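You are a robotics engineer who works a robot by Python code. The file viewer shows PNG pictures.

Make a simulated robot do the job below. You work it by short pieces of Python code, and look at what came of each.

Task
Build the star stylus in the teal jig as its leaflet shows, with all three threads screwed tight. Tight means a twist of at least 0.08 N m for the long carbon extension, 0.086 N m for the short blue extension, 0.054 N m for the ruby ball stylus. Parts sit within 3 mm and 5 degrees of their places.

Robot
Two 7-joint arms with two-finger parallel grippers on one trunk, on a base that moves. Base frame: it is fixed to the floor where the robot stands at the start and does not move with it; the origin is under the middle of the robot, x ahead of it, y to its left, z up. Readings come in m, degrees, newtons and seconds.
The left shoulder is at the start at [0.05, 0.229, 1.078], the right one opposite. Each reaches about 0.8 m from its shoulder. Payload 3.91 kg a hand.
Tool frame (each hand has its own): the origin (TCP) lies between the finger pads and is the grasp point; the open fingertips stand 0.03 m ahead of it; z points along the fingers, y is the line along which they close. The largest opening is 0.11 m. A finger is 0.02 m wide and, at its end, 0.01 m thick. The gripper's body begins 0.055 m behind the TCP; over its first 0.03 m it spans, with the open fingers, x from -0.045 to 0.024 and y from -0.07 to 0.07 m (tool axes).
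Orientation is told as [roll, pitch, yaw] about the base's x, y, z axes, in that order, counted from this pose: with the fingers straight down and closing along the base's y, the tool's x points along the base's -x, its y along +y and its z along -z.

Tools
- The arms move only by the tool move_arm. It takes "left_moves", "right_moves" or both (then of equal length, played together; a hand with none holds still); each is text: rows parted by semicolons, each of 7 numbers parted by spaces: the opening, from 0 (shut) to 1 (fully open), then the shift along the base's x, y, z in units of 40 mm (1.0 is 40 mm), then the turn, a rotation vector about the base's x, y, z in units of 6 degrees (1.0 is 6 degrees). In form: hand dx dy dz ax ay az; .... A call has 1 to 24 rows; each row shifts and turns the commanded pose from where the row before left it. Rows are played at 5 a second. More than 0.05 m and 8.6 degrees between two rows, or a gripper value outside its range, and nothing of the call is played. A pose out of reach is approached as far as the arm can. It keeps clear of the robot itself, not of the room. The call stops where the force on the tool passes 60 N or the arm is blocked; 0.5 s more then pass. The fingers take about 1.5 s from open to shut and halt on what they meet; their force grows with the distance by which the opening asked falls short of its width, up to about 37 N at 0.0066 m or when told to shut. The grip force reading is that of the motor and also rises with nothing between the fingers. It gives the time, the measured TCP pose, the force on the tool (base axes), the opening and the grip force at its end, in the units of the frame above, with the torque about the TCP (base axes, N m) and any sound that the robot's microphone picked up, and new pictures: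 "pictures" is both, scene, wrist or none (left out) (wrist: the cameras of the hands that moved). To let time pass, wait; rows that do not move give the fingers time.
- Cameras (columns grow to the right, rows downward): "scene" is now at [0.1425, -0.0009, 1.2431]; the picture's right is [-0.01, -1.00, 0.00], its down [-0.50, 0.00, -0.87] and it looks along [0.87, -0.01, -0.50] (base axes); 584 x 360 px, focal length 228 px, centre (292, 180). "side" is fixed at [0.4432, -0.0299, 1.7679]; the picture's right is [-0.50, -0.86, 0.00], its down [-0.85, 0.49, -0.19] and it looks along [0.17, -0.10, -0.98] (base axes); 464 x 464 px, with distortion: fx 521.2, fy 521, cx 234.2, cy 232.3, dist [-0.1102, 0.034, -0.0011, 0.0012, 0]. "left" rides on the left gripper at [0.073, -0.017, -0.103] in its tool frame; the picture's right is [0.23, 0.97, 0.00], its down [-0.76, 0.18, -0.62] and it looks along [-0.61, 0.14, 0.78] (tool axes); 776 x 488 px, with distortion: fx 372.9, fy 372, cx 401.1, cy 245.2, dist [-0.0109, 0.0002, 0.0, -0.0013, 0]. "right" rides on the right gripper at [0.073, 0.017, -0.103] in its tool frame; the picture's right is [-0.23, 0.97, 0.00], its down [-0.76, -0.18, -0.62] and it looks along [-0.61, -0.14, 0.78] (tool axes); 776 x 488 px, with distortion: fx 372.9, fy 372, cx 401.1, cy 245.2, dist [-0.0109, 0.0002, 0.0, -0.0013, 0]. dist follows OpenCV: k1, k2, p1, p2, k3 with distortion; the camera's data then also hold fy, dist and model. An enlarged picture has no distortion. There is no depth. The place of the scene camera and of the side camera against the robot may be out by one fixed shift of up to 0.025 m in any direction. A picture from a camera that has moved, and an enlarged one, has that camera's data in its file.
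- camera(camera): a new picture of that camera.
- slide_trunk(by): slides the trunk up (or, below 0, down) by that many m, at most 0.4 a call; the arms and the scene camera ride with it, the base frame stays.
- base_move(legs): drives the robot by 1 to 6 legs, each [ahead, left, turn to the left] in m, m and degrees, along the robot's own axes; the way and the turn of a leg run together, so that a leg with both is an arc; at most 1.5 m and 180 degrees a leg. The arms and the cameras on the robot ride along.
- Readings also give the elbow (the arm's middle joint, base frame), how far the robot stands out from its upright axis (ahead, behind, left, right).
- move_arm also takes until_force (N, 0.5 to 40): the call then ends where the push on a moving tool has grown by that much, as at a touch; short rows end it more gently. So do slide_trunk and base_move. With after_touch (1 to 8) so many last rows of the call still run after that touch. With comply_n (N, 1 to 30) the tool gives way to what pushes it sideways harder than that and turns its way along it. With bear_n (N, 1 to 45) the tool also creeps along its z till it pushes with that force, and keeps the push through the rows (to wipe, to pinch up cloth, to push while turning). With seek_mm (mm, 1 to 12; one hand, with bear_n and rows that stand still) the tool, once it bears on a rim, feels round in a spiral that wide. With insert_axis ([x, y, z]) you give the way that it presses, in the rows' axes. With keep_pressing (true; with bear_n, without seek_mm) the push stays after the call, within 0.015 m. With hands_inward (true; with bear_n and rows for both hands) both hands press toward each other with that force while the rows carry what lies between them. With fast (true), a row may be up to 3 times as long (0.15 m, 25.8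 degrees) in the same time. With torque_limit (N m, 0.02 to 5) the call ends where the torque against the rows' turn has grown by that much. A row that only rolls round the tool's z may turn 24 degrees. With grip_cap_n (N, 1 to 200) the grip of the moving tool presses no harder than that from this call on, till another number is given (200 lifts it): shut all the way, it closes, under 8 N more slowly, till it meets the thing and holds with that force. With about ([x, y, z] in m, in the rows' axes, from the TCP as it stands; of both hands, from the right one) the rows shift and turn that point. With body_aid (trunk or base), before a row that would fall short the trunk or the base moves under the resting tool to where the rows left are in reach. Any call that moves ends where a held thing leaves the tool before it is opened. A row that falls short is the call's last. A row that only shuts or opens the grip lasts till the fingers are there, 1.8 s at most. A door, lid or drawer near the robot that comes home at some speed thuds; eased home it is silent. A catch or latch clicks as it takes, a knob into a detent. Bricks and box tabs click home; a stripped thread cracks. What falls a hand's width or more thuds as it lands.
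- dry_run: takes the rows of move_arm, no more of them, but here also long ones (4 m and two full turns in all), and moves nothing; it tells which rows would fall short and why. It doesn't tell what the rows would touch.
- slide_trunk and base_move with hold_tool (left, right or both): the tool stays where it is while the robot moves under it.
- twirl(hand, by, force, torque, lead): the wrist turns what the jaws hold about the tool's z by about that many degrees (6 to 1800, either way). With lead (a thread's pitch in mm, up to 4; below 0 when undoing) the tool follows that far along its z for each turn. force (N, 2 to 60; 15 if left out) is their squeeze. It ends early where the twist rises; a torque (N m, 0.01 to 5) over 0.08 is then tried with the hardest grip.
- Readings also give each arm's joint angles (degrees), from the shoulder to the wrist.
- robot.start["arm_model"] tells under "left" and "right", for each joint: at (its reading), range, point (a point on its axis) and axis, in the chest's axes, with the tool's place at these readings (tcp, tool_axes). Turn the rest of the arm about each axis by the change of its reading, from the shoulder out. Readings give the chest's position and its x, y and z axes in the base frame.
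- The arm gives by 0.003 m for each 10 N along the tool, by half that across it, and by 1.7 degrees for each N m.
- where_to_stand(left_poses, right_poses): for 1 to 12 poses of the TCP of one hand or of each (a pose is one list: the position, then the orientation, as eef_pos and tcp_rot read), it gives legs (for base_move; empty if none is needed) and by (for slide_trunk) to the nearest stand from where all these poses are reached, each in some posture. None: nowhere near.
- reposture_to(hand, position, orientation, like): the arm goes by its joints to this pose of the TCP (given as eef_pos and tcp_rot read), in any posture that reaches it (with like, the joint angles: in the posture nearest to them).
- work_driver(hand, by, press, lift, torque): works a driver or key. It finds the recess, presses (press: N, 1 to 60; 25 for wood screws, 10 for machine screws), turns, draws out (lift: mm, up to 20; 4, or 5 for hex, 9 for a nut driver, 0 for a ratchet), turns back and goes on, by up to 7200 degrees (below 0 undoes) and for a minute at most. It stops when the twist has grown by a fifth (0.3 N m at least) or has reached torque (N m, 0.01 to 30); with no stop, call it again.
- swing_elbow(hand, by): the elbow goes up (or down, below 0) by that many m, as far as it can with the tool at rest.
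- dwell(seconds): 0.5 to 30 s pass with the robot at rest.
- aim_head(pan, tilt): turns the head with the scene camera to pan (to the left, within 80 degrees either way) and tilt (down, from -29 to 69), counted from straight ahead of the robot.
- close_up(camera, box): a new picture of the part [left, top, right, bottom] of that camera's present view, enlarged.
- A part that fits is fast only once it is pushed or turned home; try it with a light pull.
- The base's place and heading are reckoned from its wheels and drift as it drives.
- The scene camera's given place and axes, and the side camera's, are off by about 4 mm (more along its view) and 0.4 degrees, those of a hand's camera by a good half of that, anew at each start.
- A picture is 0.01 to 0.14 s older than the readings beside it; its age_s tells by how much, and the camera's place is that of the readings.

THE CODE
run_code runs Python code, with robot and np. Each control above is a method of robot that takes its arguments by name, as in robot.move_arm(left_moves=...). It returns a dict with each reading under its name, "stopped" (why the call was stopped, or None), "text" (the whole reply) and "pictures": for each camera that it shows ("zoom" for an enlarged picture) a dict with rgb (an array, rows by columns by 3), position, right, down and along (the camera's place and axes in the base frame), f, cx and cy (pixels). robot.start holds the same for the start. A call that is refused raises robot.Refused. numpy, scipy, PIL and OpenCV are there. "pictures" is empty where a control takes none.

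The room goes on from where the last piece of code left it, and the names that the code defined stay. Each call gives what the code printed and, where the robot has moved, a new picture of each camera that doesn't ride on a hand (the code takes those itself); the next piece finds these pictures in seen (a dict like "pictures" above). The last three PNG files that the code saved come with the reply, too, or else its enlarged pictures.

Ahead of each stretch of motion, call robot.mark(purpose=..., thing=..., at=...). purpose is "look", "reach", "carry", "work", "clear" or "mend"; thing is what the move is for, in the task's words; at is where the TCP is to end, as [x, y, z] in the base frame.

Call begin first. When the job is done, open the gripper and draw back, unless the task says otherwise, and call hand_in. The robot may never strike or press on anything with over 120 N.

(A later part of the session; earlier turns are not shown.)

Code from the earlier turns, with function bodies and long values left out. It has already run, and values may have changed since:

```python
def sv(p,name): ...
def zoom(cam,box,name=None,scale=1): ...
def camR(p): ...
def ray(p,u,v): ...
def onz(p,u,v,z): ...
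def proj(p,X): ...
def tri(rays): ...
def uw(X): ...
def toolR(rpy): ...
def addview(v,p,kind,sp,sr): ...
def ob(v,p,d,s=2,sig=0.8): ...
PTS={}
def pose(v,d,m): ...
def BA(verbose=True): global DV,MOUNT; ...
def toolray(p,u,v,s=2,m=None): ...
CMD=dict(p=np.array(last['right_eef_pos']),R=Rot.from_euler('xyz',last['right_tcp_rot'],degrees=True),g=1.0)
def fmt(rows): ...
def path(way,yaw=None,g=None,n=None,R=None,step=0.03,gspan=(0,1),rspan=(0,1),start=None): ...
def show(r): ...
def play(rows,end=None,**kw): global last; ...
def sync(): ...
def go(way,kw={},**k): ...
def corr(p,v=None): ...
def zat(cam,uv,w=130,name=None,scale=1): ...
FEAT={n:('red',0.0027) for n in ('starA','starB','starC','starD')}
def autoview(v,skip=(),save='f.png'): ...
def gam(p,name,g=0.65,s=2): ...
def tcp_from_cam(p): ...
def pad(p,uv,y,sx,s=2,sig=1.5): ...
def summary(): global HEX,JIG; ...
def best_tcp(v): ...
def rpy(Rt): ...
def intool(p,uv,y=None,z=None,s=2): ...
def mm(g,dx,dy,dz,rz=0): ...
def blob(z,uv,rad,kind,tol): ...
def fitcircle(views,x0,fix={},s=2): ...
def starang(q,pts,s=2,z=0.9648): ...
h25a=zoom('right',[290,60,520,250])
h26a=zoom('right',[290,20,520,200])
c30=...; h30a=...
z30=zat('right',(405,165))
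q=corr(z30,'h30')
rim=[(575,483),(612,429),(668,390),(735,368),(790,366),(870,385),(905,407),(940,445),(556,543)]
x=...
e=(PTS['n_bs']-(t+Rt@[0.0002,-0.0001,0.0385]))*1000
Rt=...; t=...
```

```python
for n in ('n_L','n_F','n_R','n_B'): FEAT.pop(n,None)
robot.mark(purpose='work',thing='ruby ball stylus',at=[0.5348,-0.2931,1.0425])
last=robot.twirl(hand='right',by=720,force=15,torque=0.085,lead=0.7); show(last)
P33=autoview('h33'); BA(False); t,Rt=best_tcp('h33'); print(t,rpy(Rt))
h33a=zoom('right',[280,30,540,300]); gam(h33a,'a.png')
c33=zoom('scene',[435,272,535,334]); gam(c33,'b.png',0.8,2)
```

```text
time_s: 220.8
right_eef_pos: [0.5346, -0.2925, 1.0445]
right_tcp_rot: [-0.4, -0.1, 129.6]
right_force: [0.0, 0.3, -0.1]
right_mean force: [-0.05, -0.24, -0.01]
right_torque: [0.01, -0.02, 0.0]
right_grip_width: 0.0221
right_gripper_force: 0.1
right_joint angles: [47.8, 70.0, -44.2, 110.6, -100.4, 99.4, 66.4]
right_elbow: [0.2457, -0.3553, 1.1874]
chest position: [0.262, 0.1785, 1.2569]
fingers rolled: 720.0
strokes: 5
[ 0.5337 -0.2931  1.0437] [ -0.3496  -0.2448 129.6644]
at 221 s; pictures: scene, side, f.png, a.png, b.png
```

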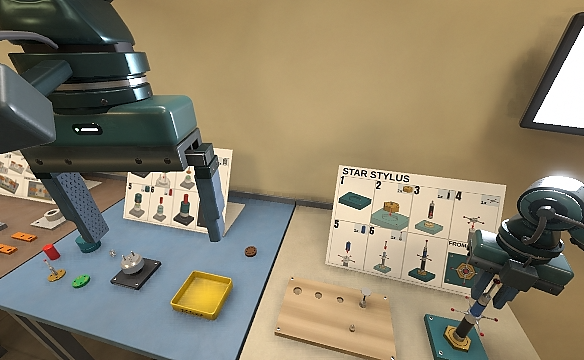

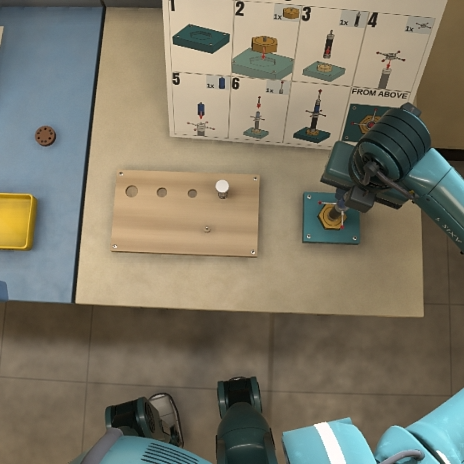

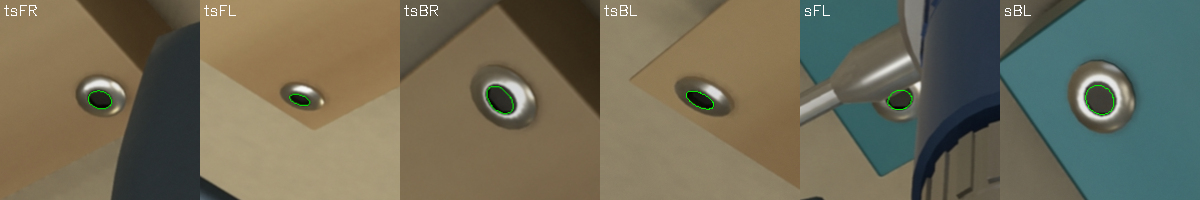

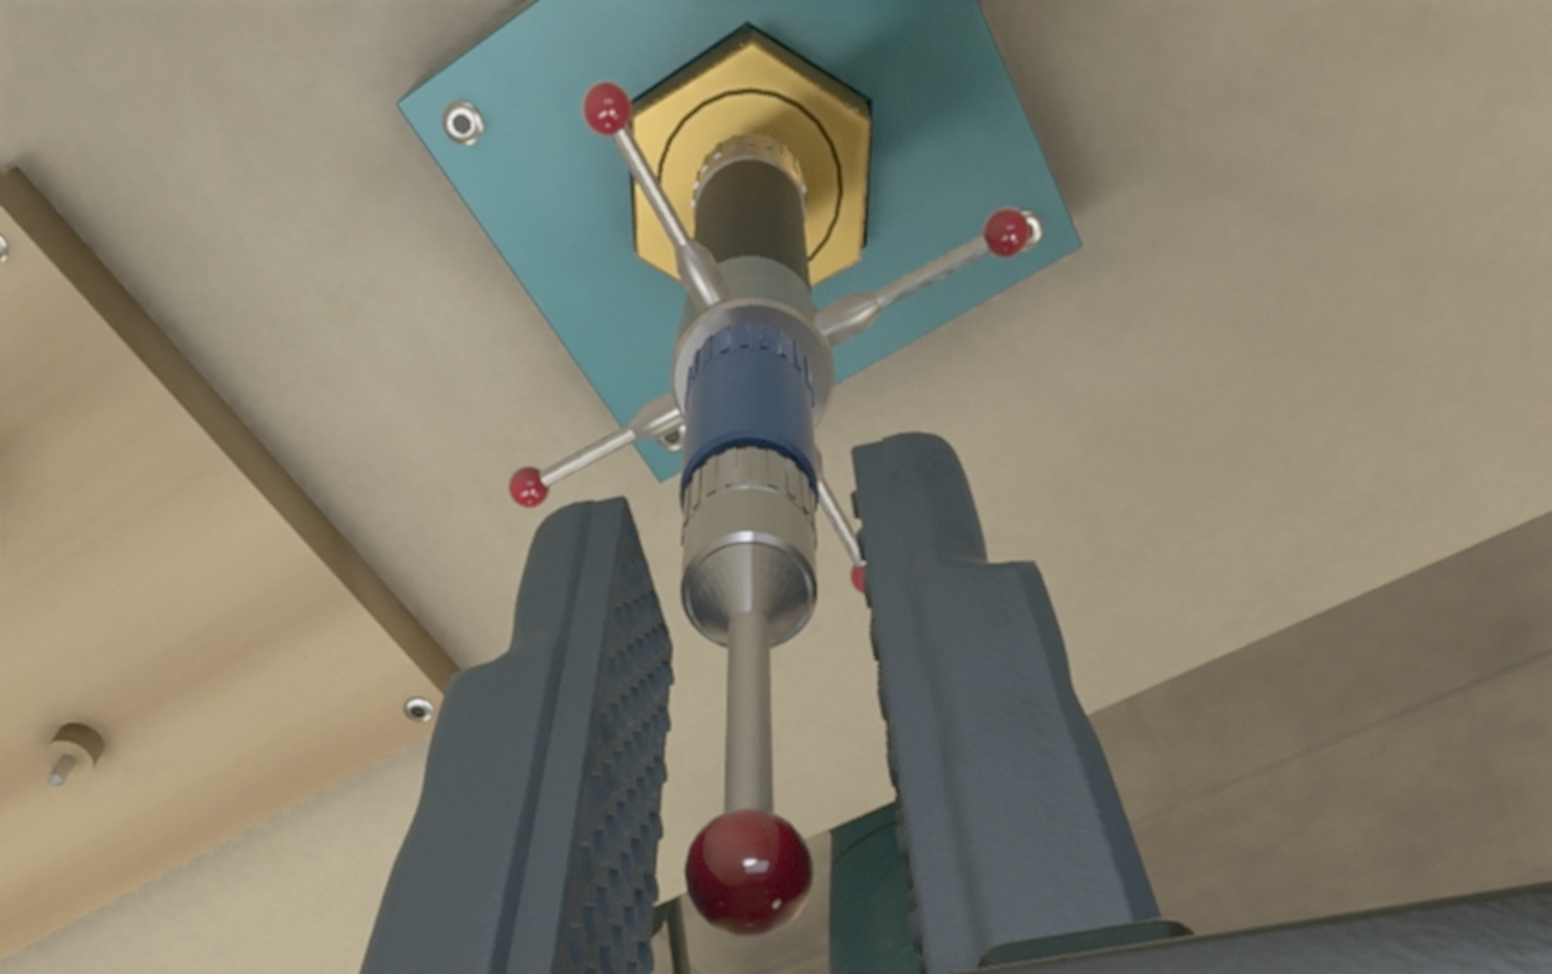

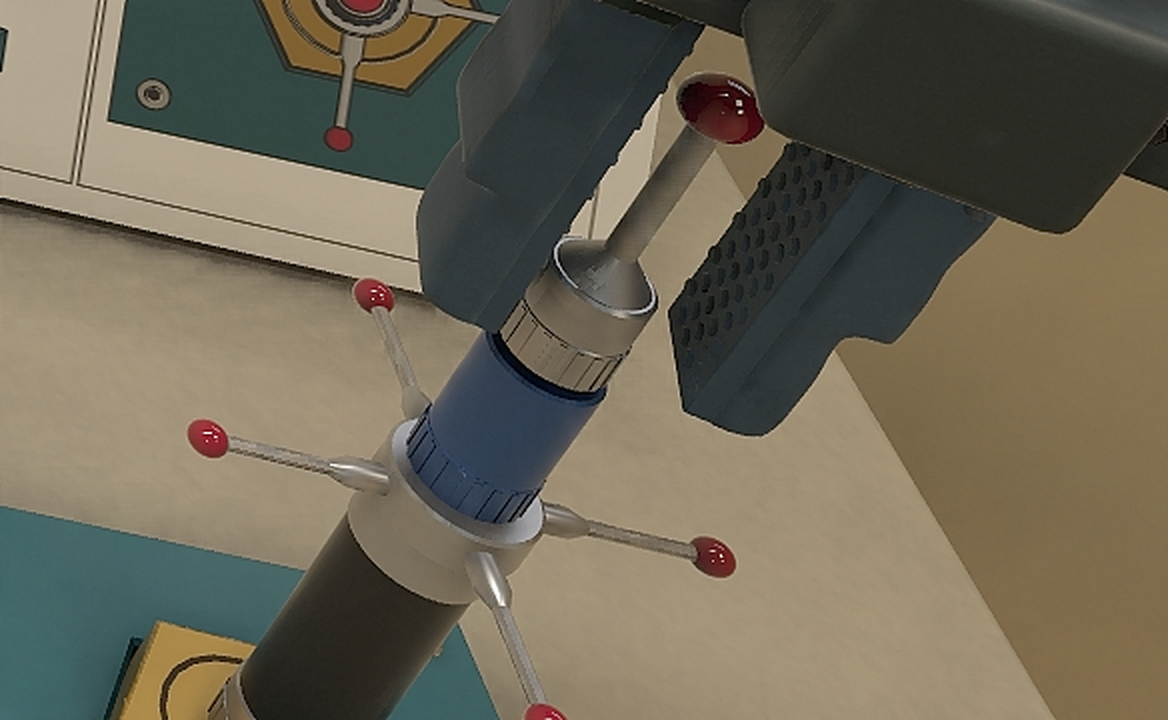

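```python
last=robot.twirl(hand='right',by=1440,force=15,torque=0.085,lead=0.7); show(last)
P34=autoview('h34'); BA(False); t,Rt=best_tcp('h34'); print(t,rpy(Rt))
h34a=zoom('right',[280,30,540,300]); gam(h34a,'a.png')
c34=zoom('scene',[435,272,535,334]); gam(c34,'b.png',0.8,2)
```

```text
time_s: 256.4
right_eef_pos: [0.5358, -0.293, 1.0421]
right_tcp_rot: [-0.5, 0.5, -171.0]
right_force: [-0.4, -0.2, -0.1]
right_mean force: [0.18, 0.09, -0.24]
right_torque: [0.03, 0.0, 0.01]
right_grip_width: 0.0221
right_gripper_force: 0.2
right_joint angles: [45.6, 69.3, -41.8, 110.4, -101.0, 99.6, 6.8]
right_elbow: [0.2427, -0.3577, 1.1771]
chest position: [0.262, 0.1785, 1.2569]
fingers rolled: 718.0
strokes: 6
stopped: the twist at the wrist rose to the torque asked for
[ 0.5349 -0.2929  1.0415] [  -0.6794    0.3914 -171.1125]
at 256 s; pictures: scene, side, f.png, a.png, b.png
```

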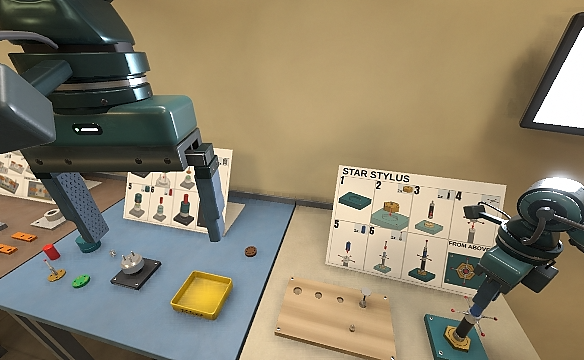

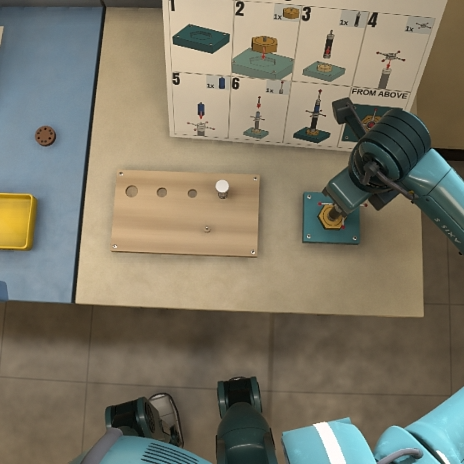

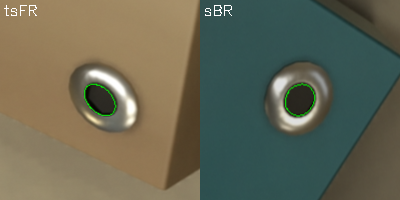

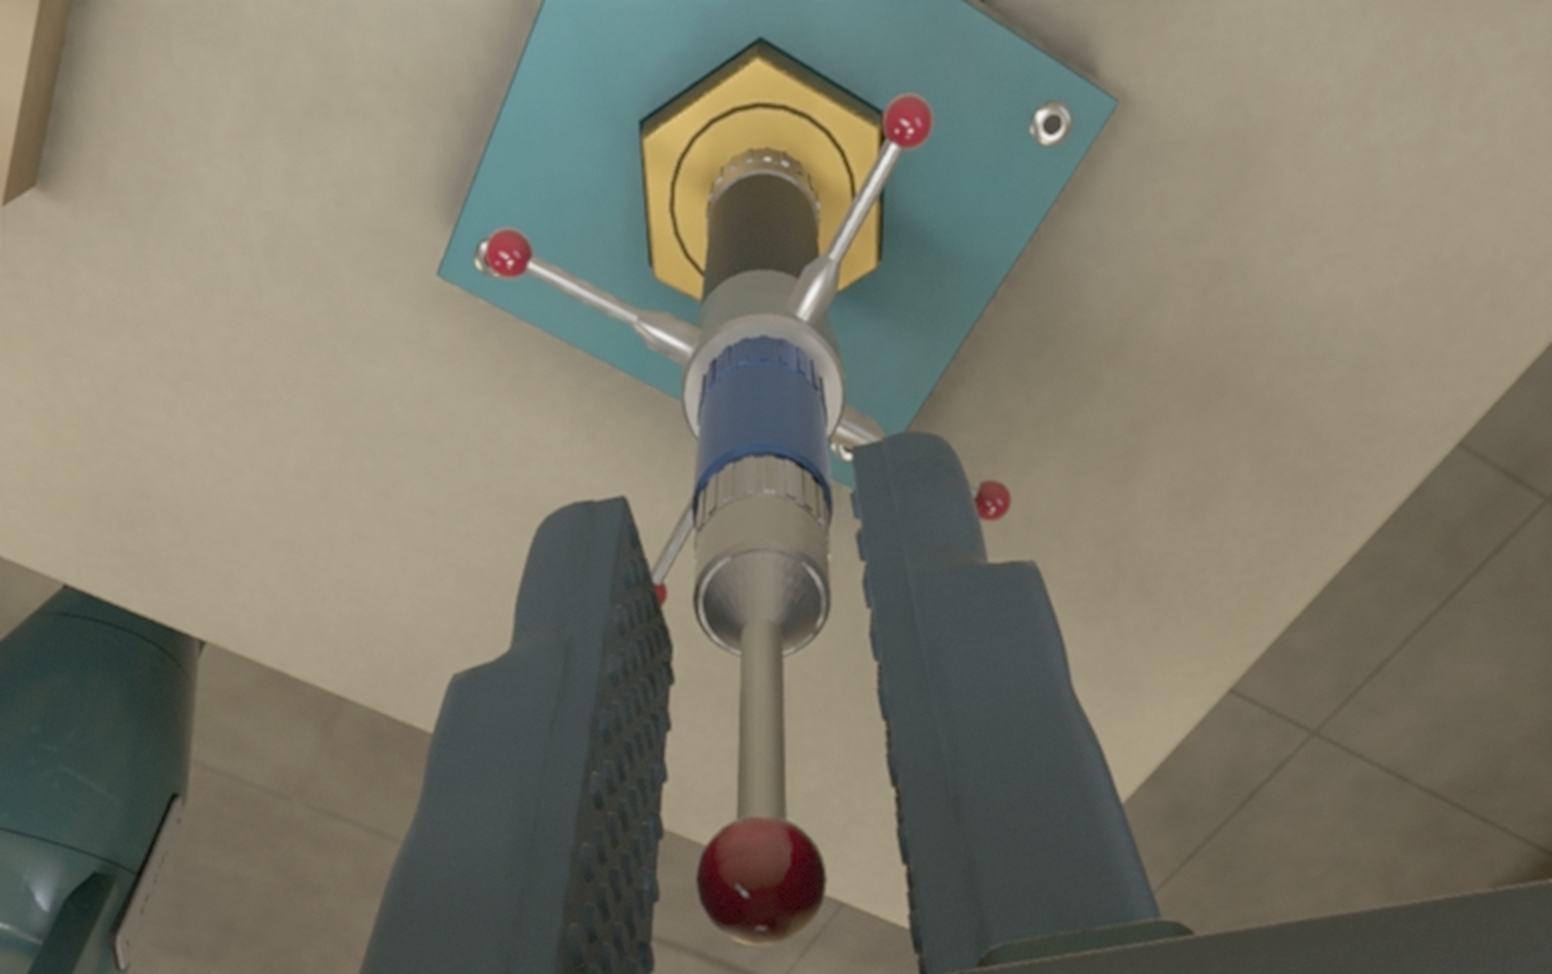

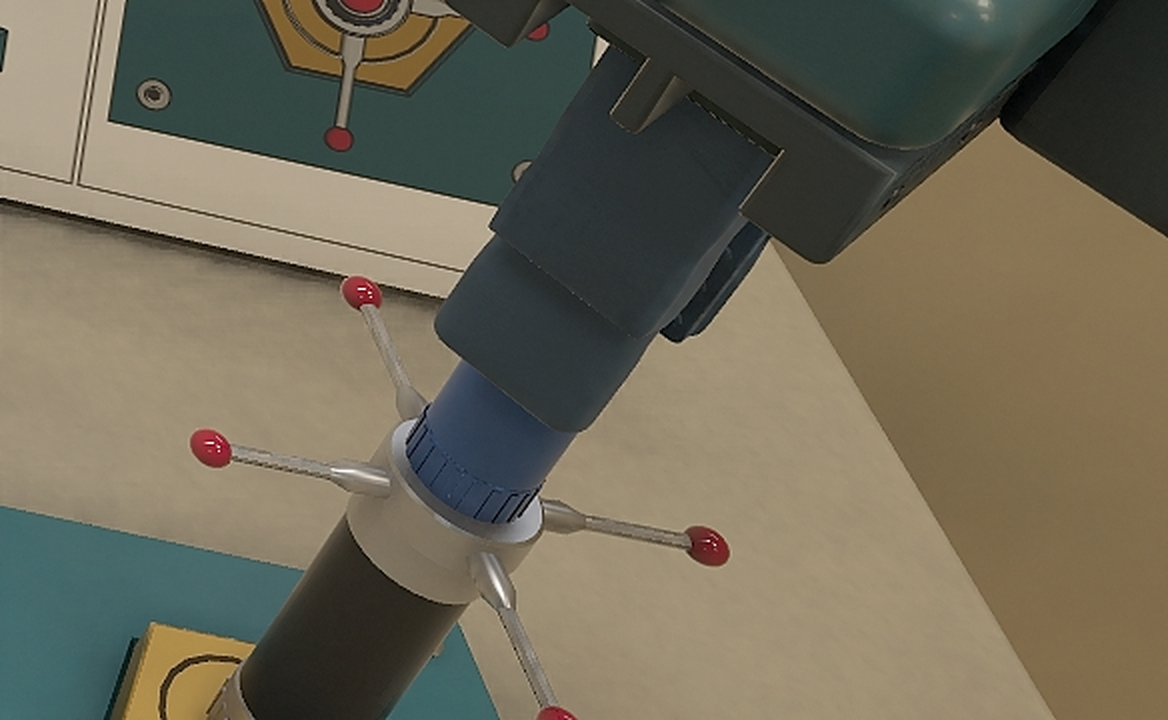

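```python
sync(); CMD['p']=t; CMD['g']=0.2
robot.mark(purpose='clear',thing='ruby ball stylus',at=[0.46,-0.33,1.14])
go([[0.5349,-0.2929,1.135],[0.46,-0.33,1.14]],g=1.0,gspan=(0,0.8),step=0.024)
P35=autoview('h35'); BA(False); t,Rt=best_tcp('h35'); print(t,rpy(Rt))
s35=zoom('side',[295,165,385,255]); gam(s35,'a.png',0.8)
c35=zoom('scene',[420,270,530,360]); gam(c35,'b.png',0.8,3)
sv(P35,'c.png')
```

```text
time_s: 259.1
right_eef_pos: [0.4599, -0.3287, 1.1414]
right_tcp_rot: [-0.4, 0.5, -171.0]
right_force: [-0.5, 0.2, 0.3]
right_torque: [0.0, 0.02, 0.02]
right_grip_width: 0.1096
right_gripper_force: 0.0
right_joint angles: [57.0, 88.6, -42.5, 115.3, -83.8, 103.0, 0.0]
right_elbow: [0.1639, -0.3554, 1.257]
right joints allow a turn about the tool's z of: [170.0, -170.0]
chest position: [0.2635, 0.1784, 1.2588]
cmd [ 0.46 -0.33  1.14] [  -0.5    0.5 -171. ]
[ 0.4597 -0.3289  1.1406] [  -0.5781    0.4072 -171.0568]
at 259 s; pictures: scene, side, a.png, b.png, c.png
```

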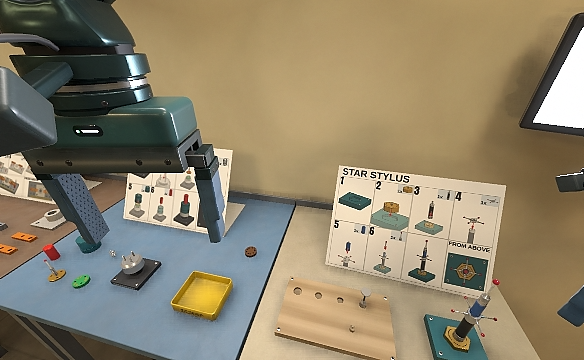

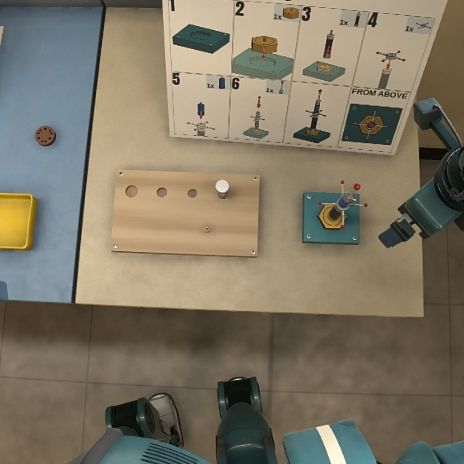

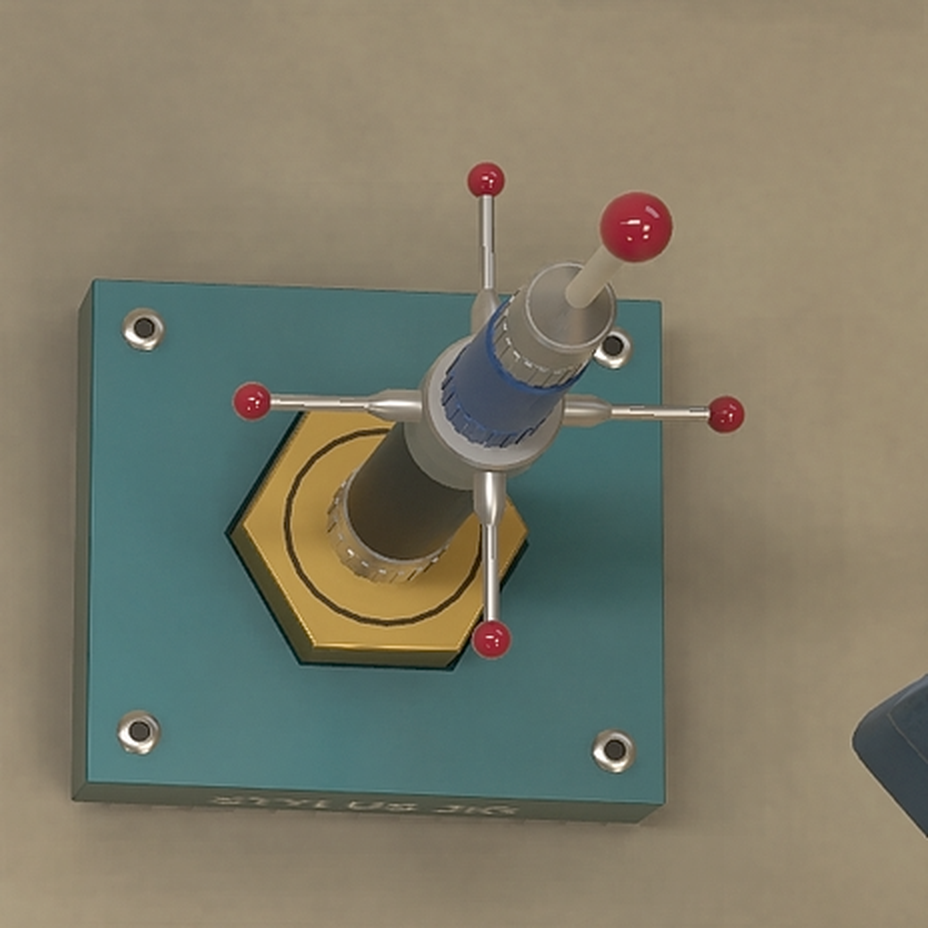

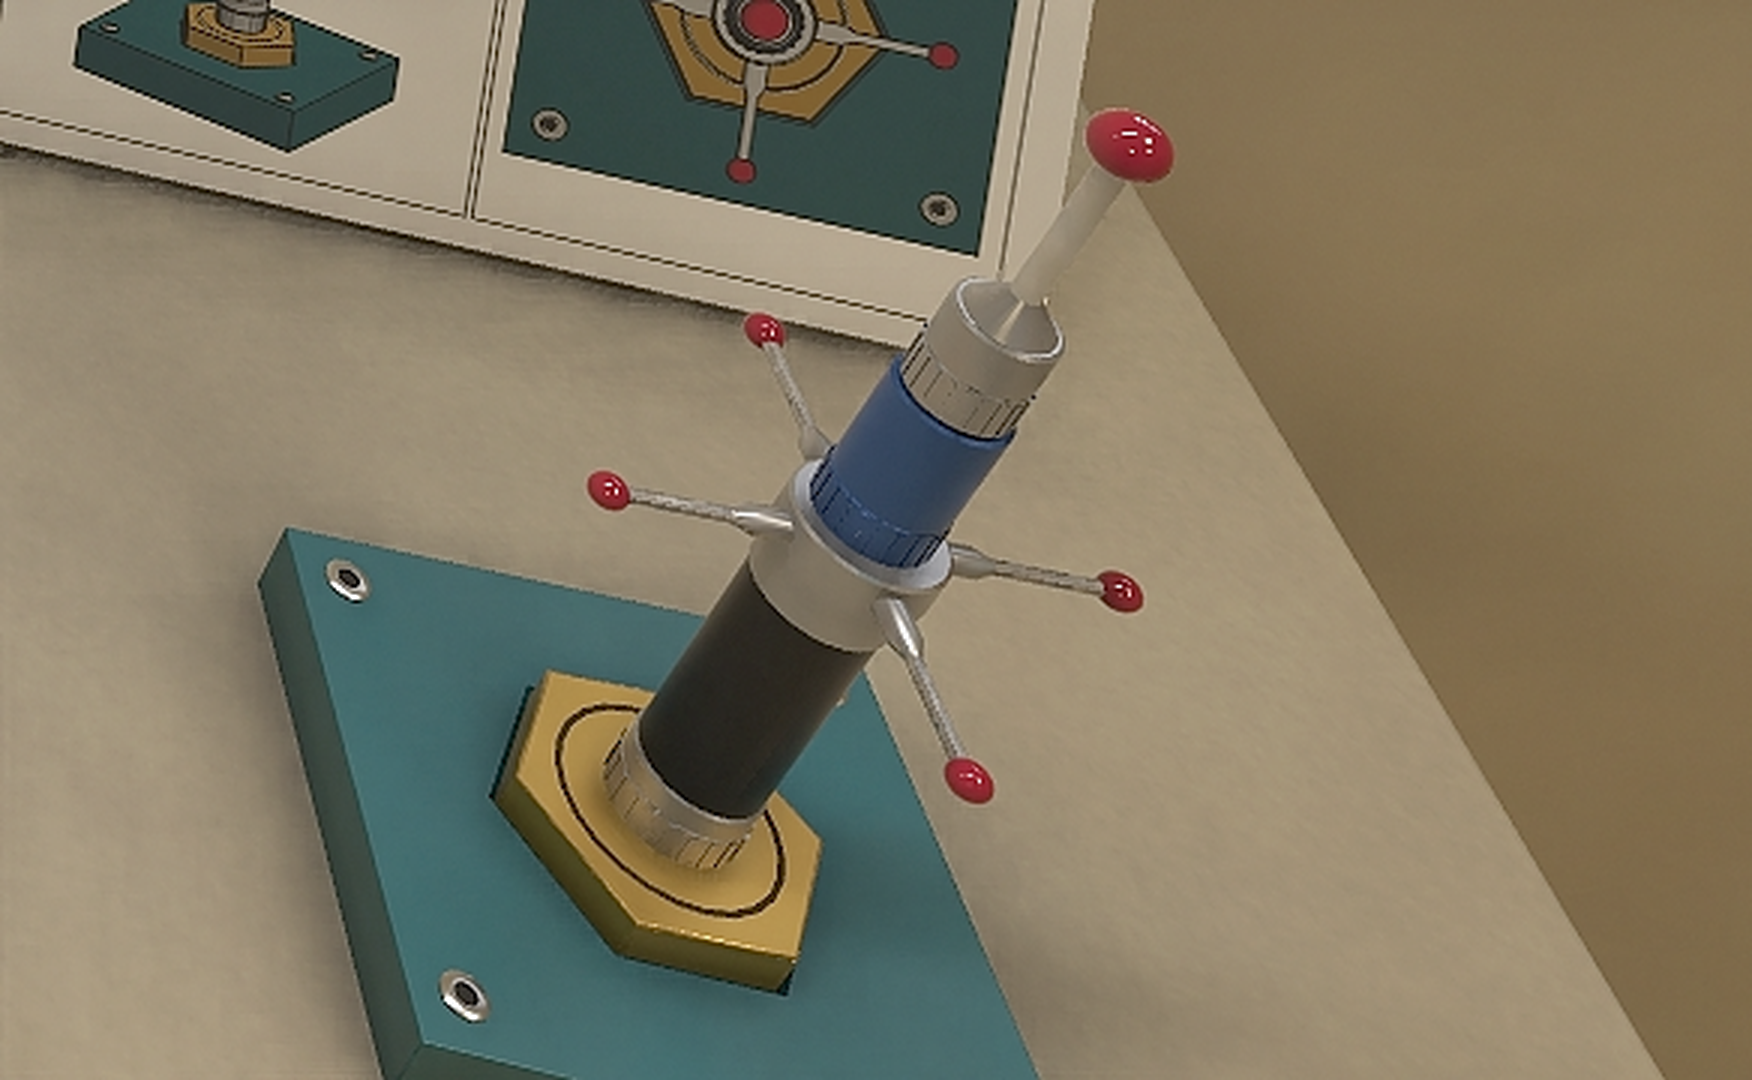

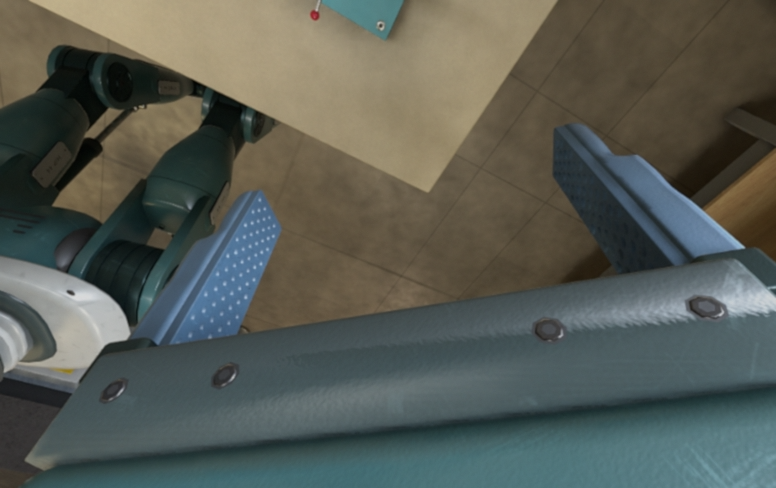

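```python
addview('sc35',c35,'fix',0.015,0.4)
ob('sc35',c35,{'sBL':(348,578),'sFL':(466,994),'BL':(286,527),'FL':(421,1043),'hL':(490,796),'hFR':(787,996),'e_L':(608,490),'e_F':(969,780),'e_R':(1121,591),'e_B':(764,330),'e_rb':(1130,145)},s=3)
ob('side',s35,{'e_L':(251,401),'e_F':(491,639),'e_R':(726,414),'e_B':(486,180),'e_rb':(636,227)})
BA(False); JIG=np.mean([PTS[n] for n in ('sFR','sFL','sBR','sBL')],0)
print('ruby ball off jig axis mm',(PTS['e_rb']-JIG)*1000)
print('star centre',(np.mean([PTS[n] for n in ('e_L','e_F','e_R','e_B')],0)-JIG)*1000,[PTS[n][2] for n in ('e_L','e_F','e_R','e_B')])
q=corr(s35,'side'); starang(q,[(251,401),(491,639),(726,414),(486,180)])
d=onz(q,242/2,527/2,0.88)-onz(q,529/2,533/2,0.88); print('hex',(np.degrees(np.arctan2(d[1],d[0]))+32.17+15)%30-15)
print('expected ball z',PTS['n_bs'][2]-0.0068+(PTS['ruby'][2]-(0.8663-0.006)),PTS['e_rb'][2])
```

```text
ruby ball off jig axis mm [  0.0038  -0.7445 191.8757]
star centre [-0.4098 -0.2929 92.4069] [np.float64(0.9638884568562945), np.float64(0.9638093879716159), np.float64(0.9641066741732635), np.float64(0.963989616878097)]
1 0 0.67 52.4 [ 0.5285 -0.2676  0.9648]
2 0 0.6 74.3 [ 0.5345 -0.2931  0.9648]
2 1 0.48 52.4 [ 0.509  -0.2993  0.9648]
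3 0 0.46 52.4 [ 0.56   -0.287   0.9648]
3 1 0.54 74.0 [ 0.5345 -0.2931  0.9648]
3 2 0.66 52.4 [ 0.5405 -0.3187  0.9648]
hex 0.9858648905040042
expected ball z 1.0636845050950539 1.063417365111395
at 259 s; pictures: none, as the robot has not moved
```

Request:
hand_in()

```text
Handed in.
```

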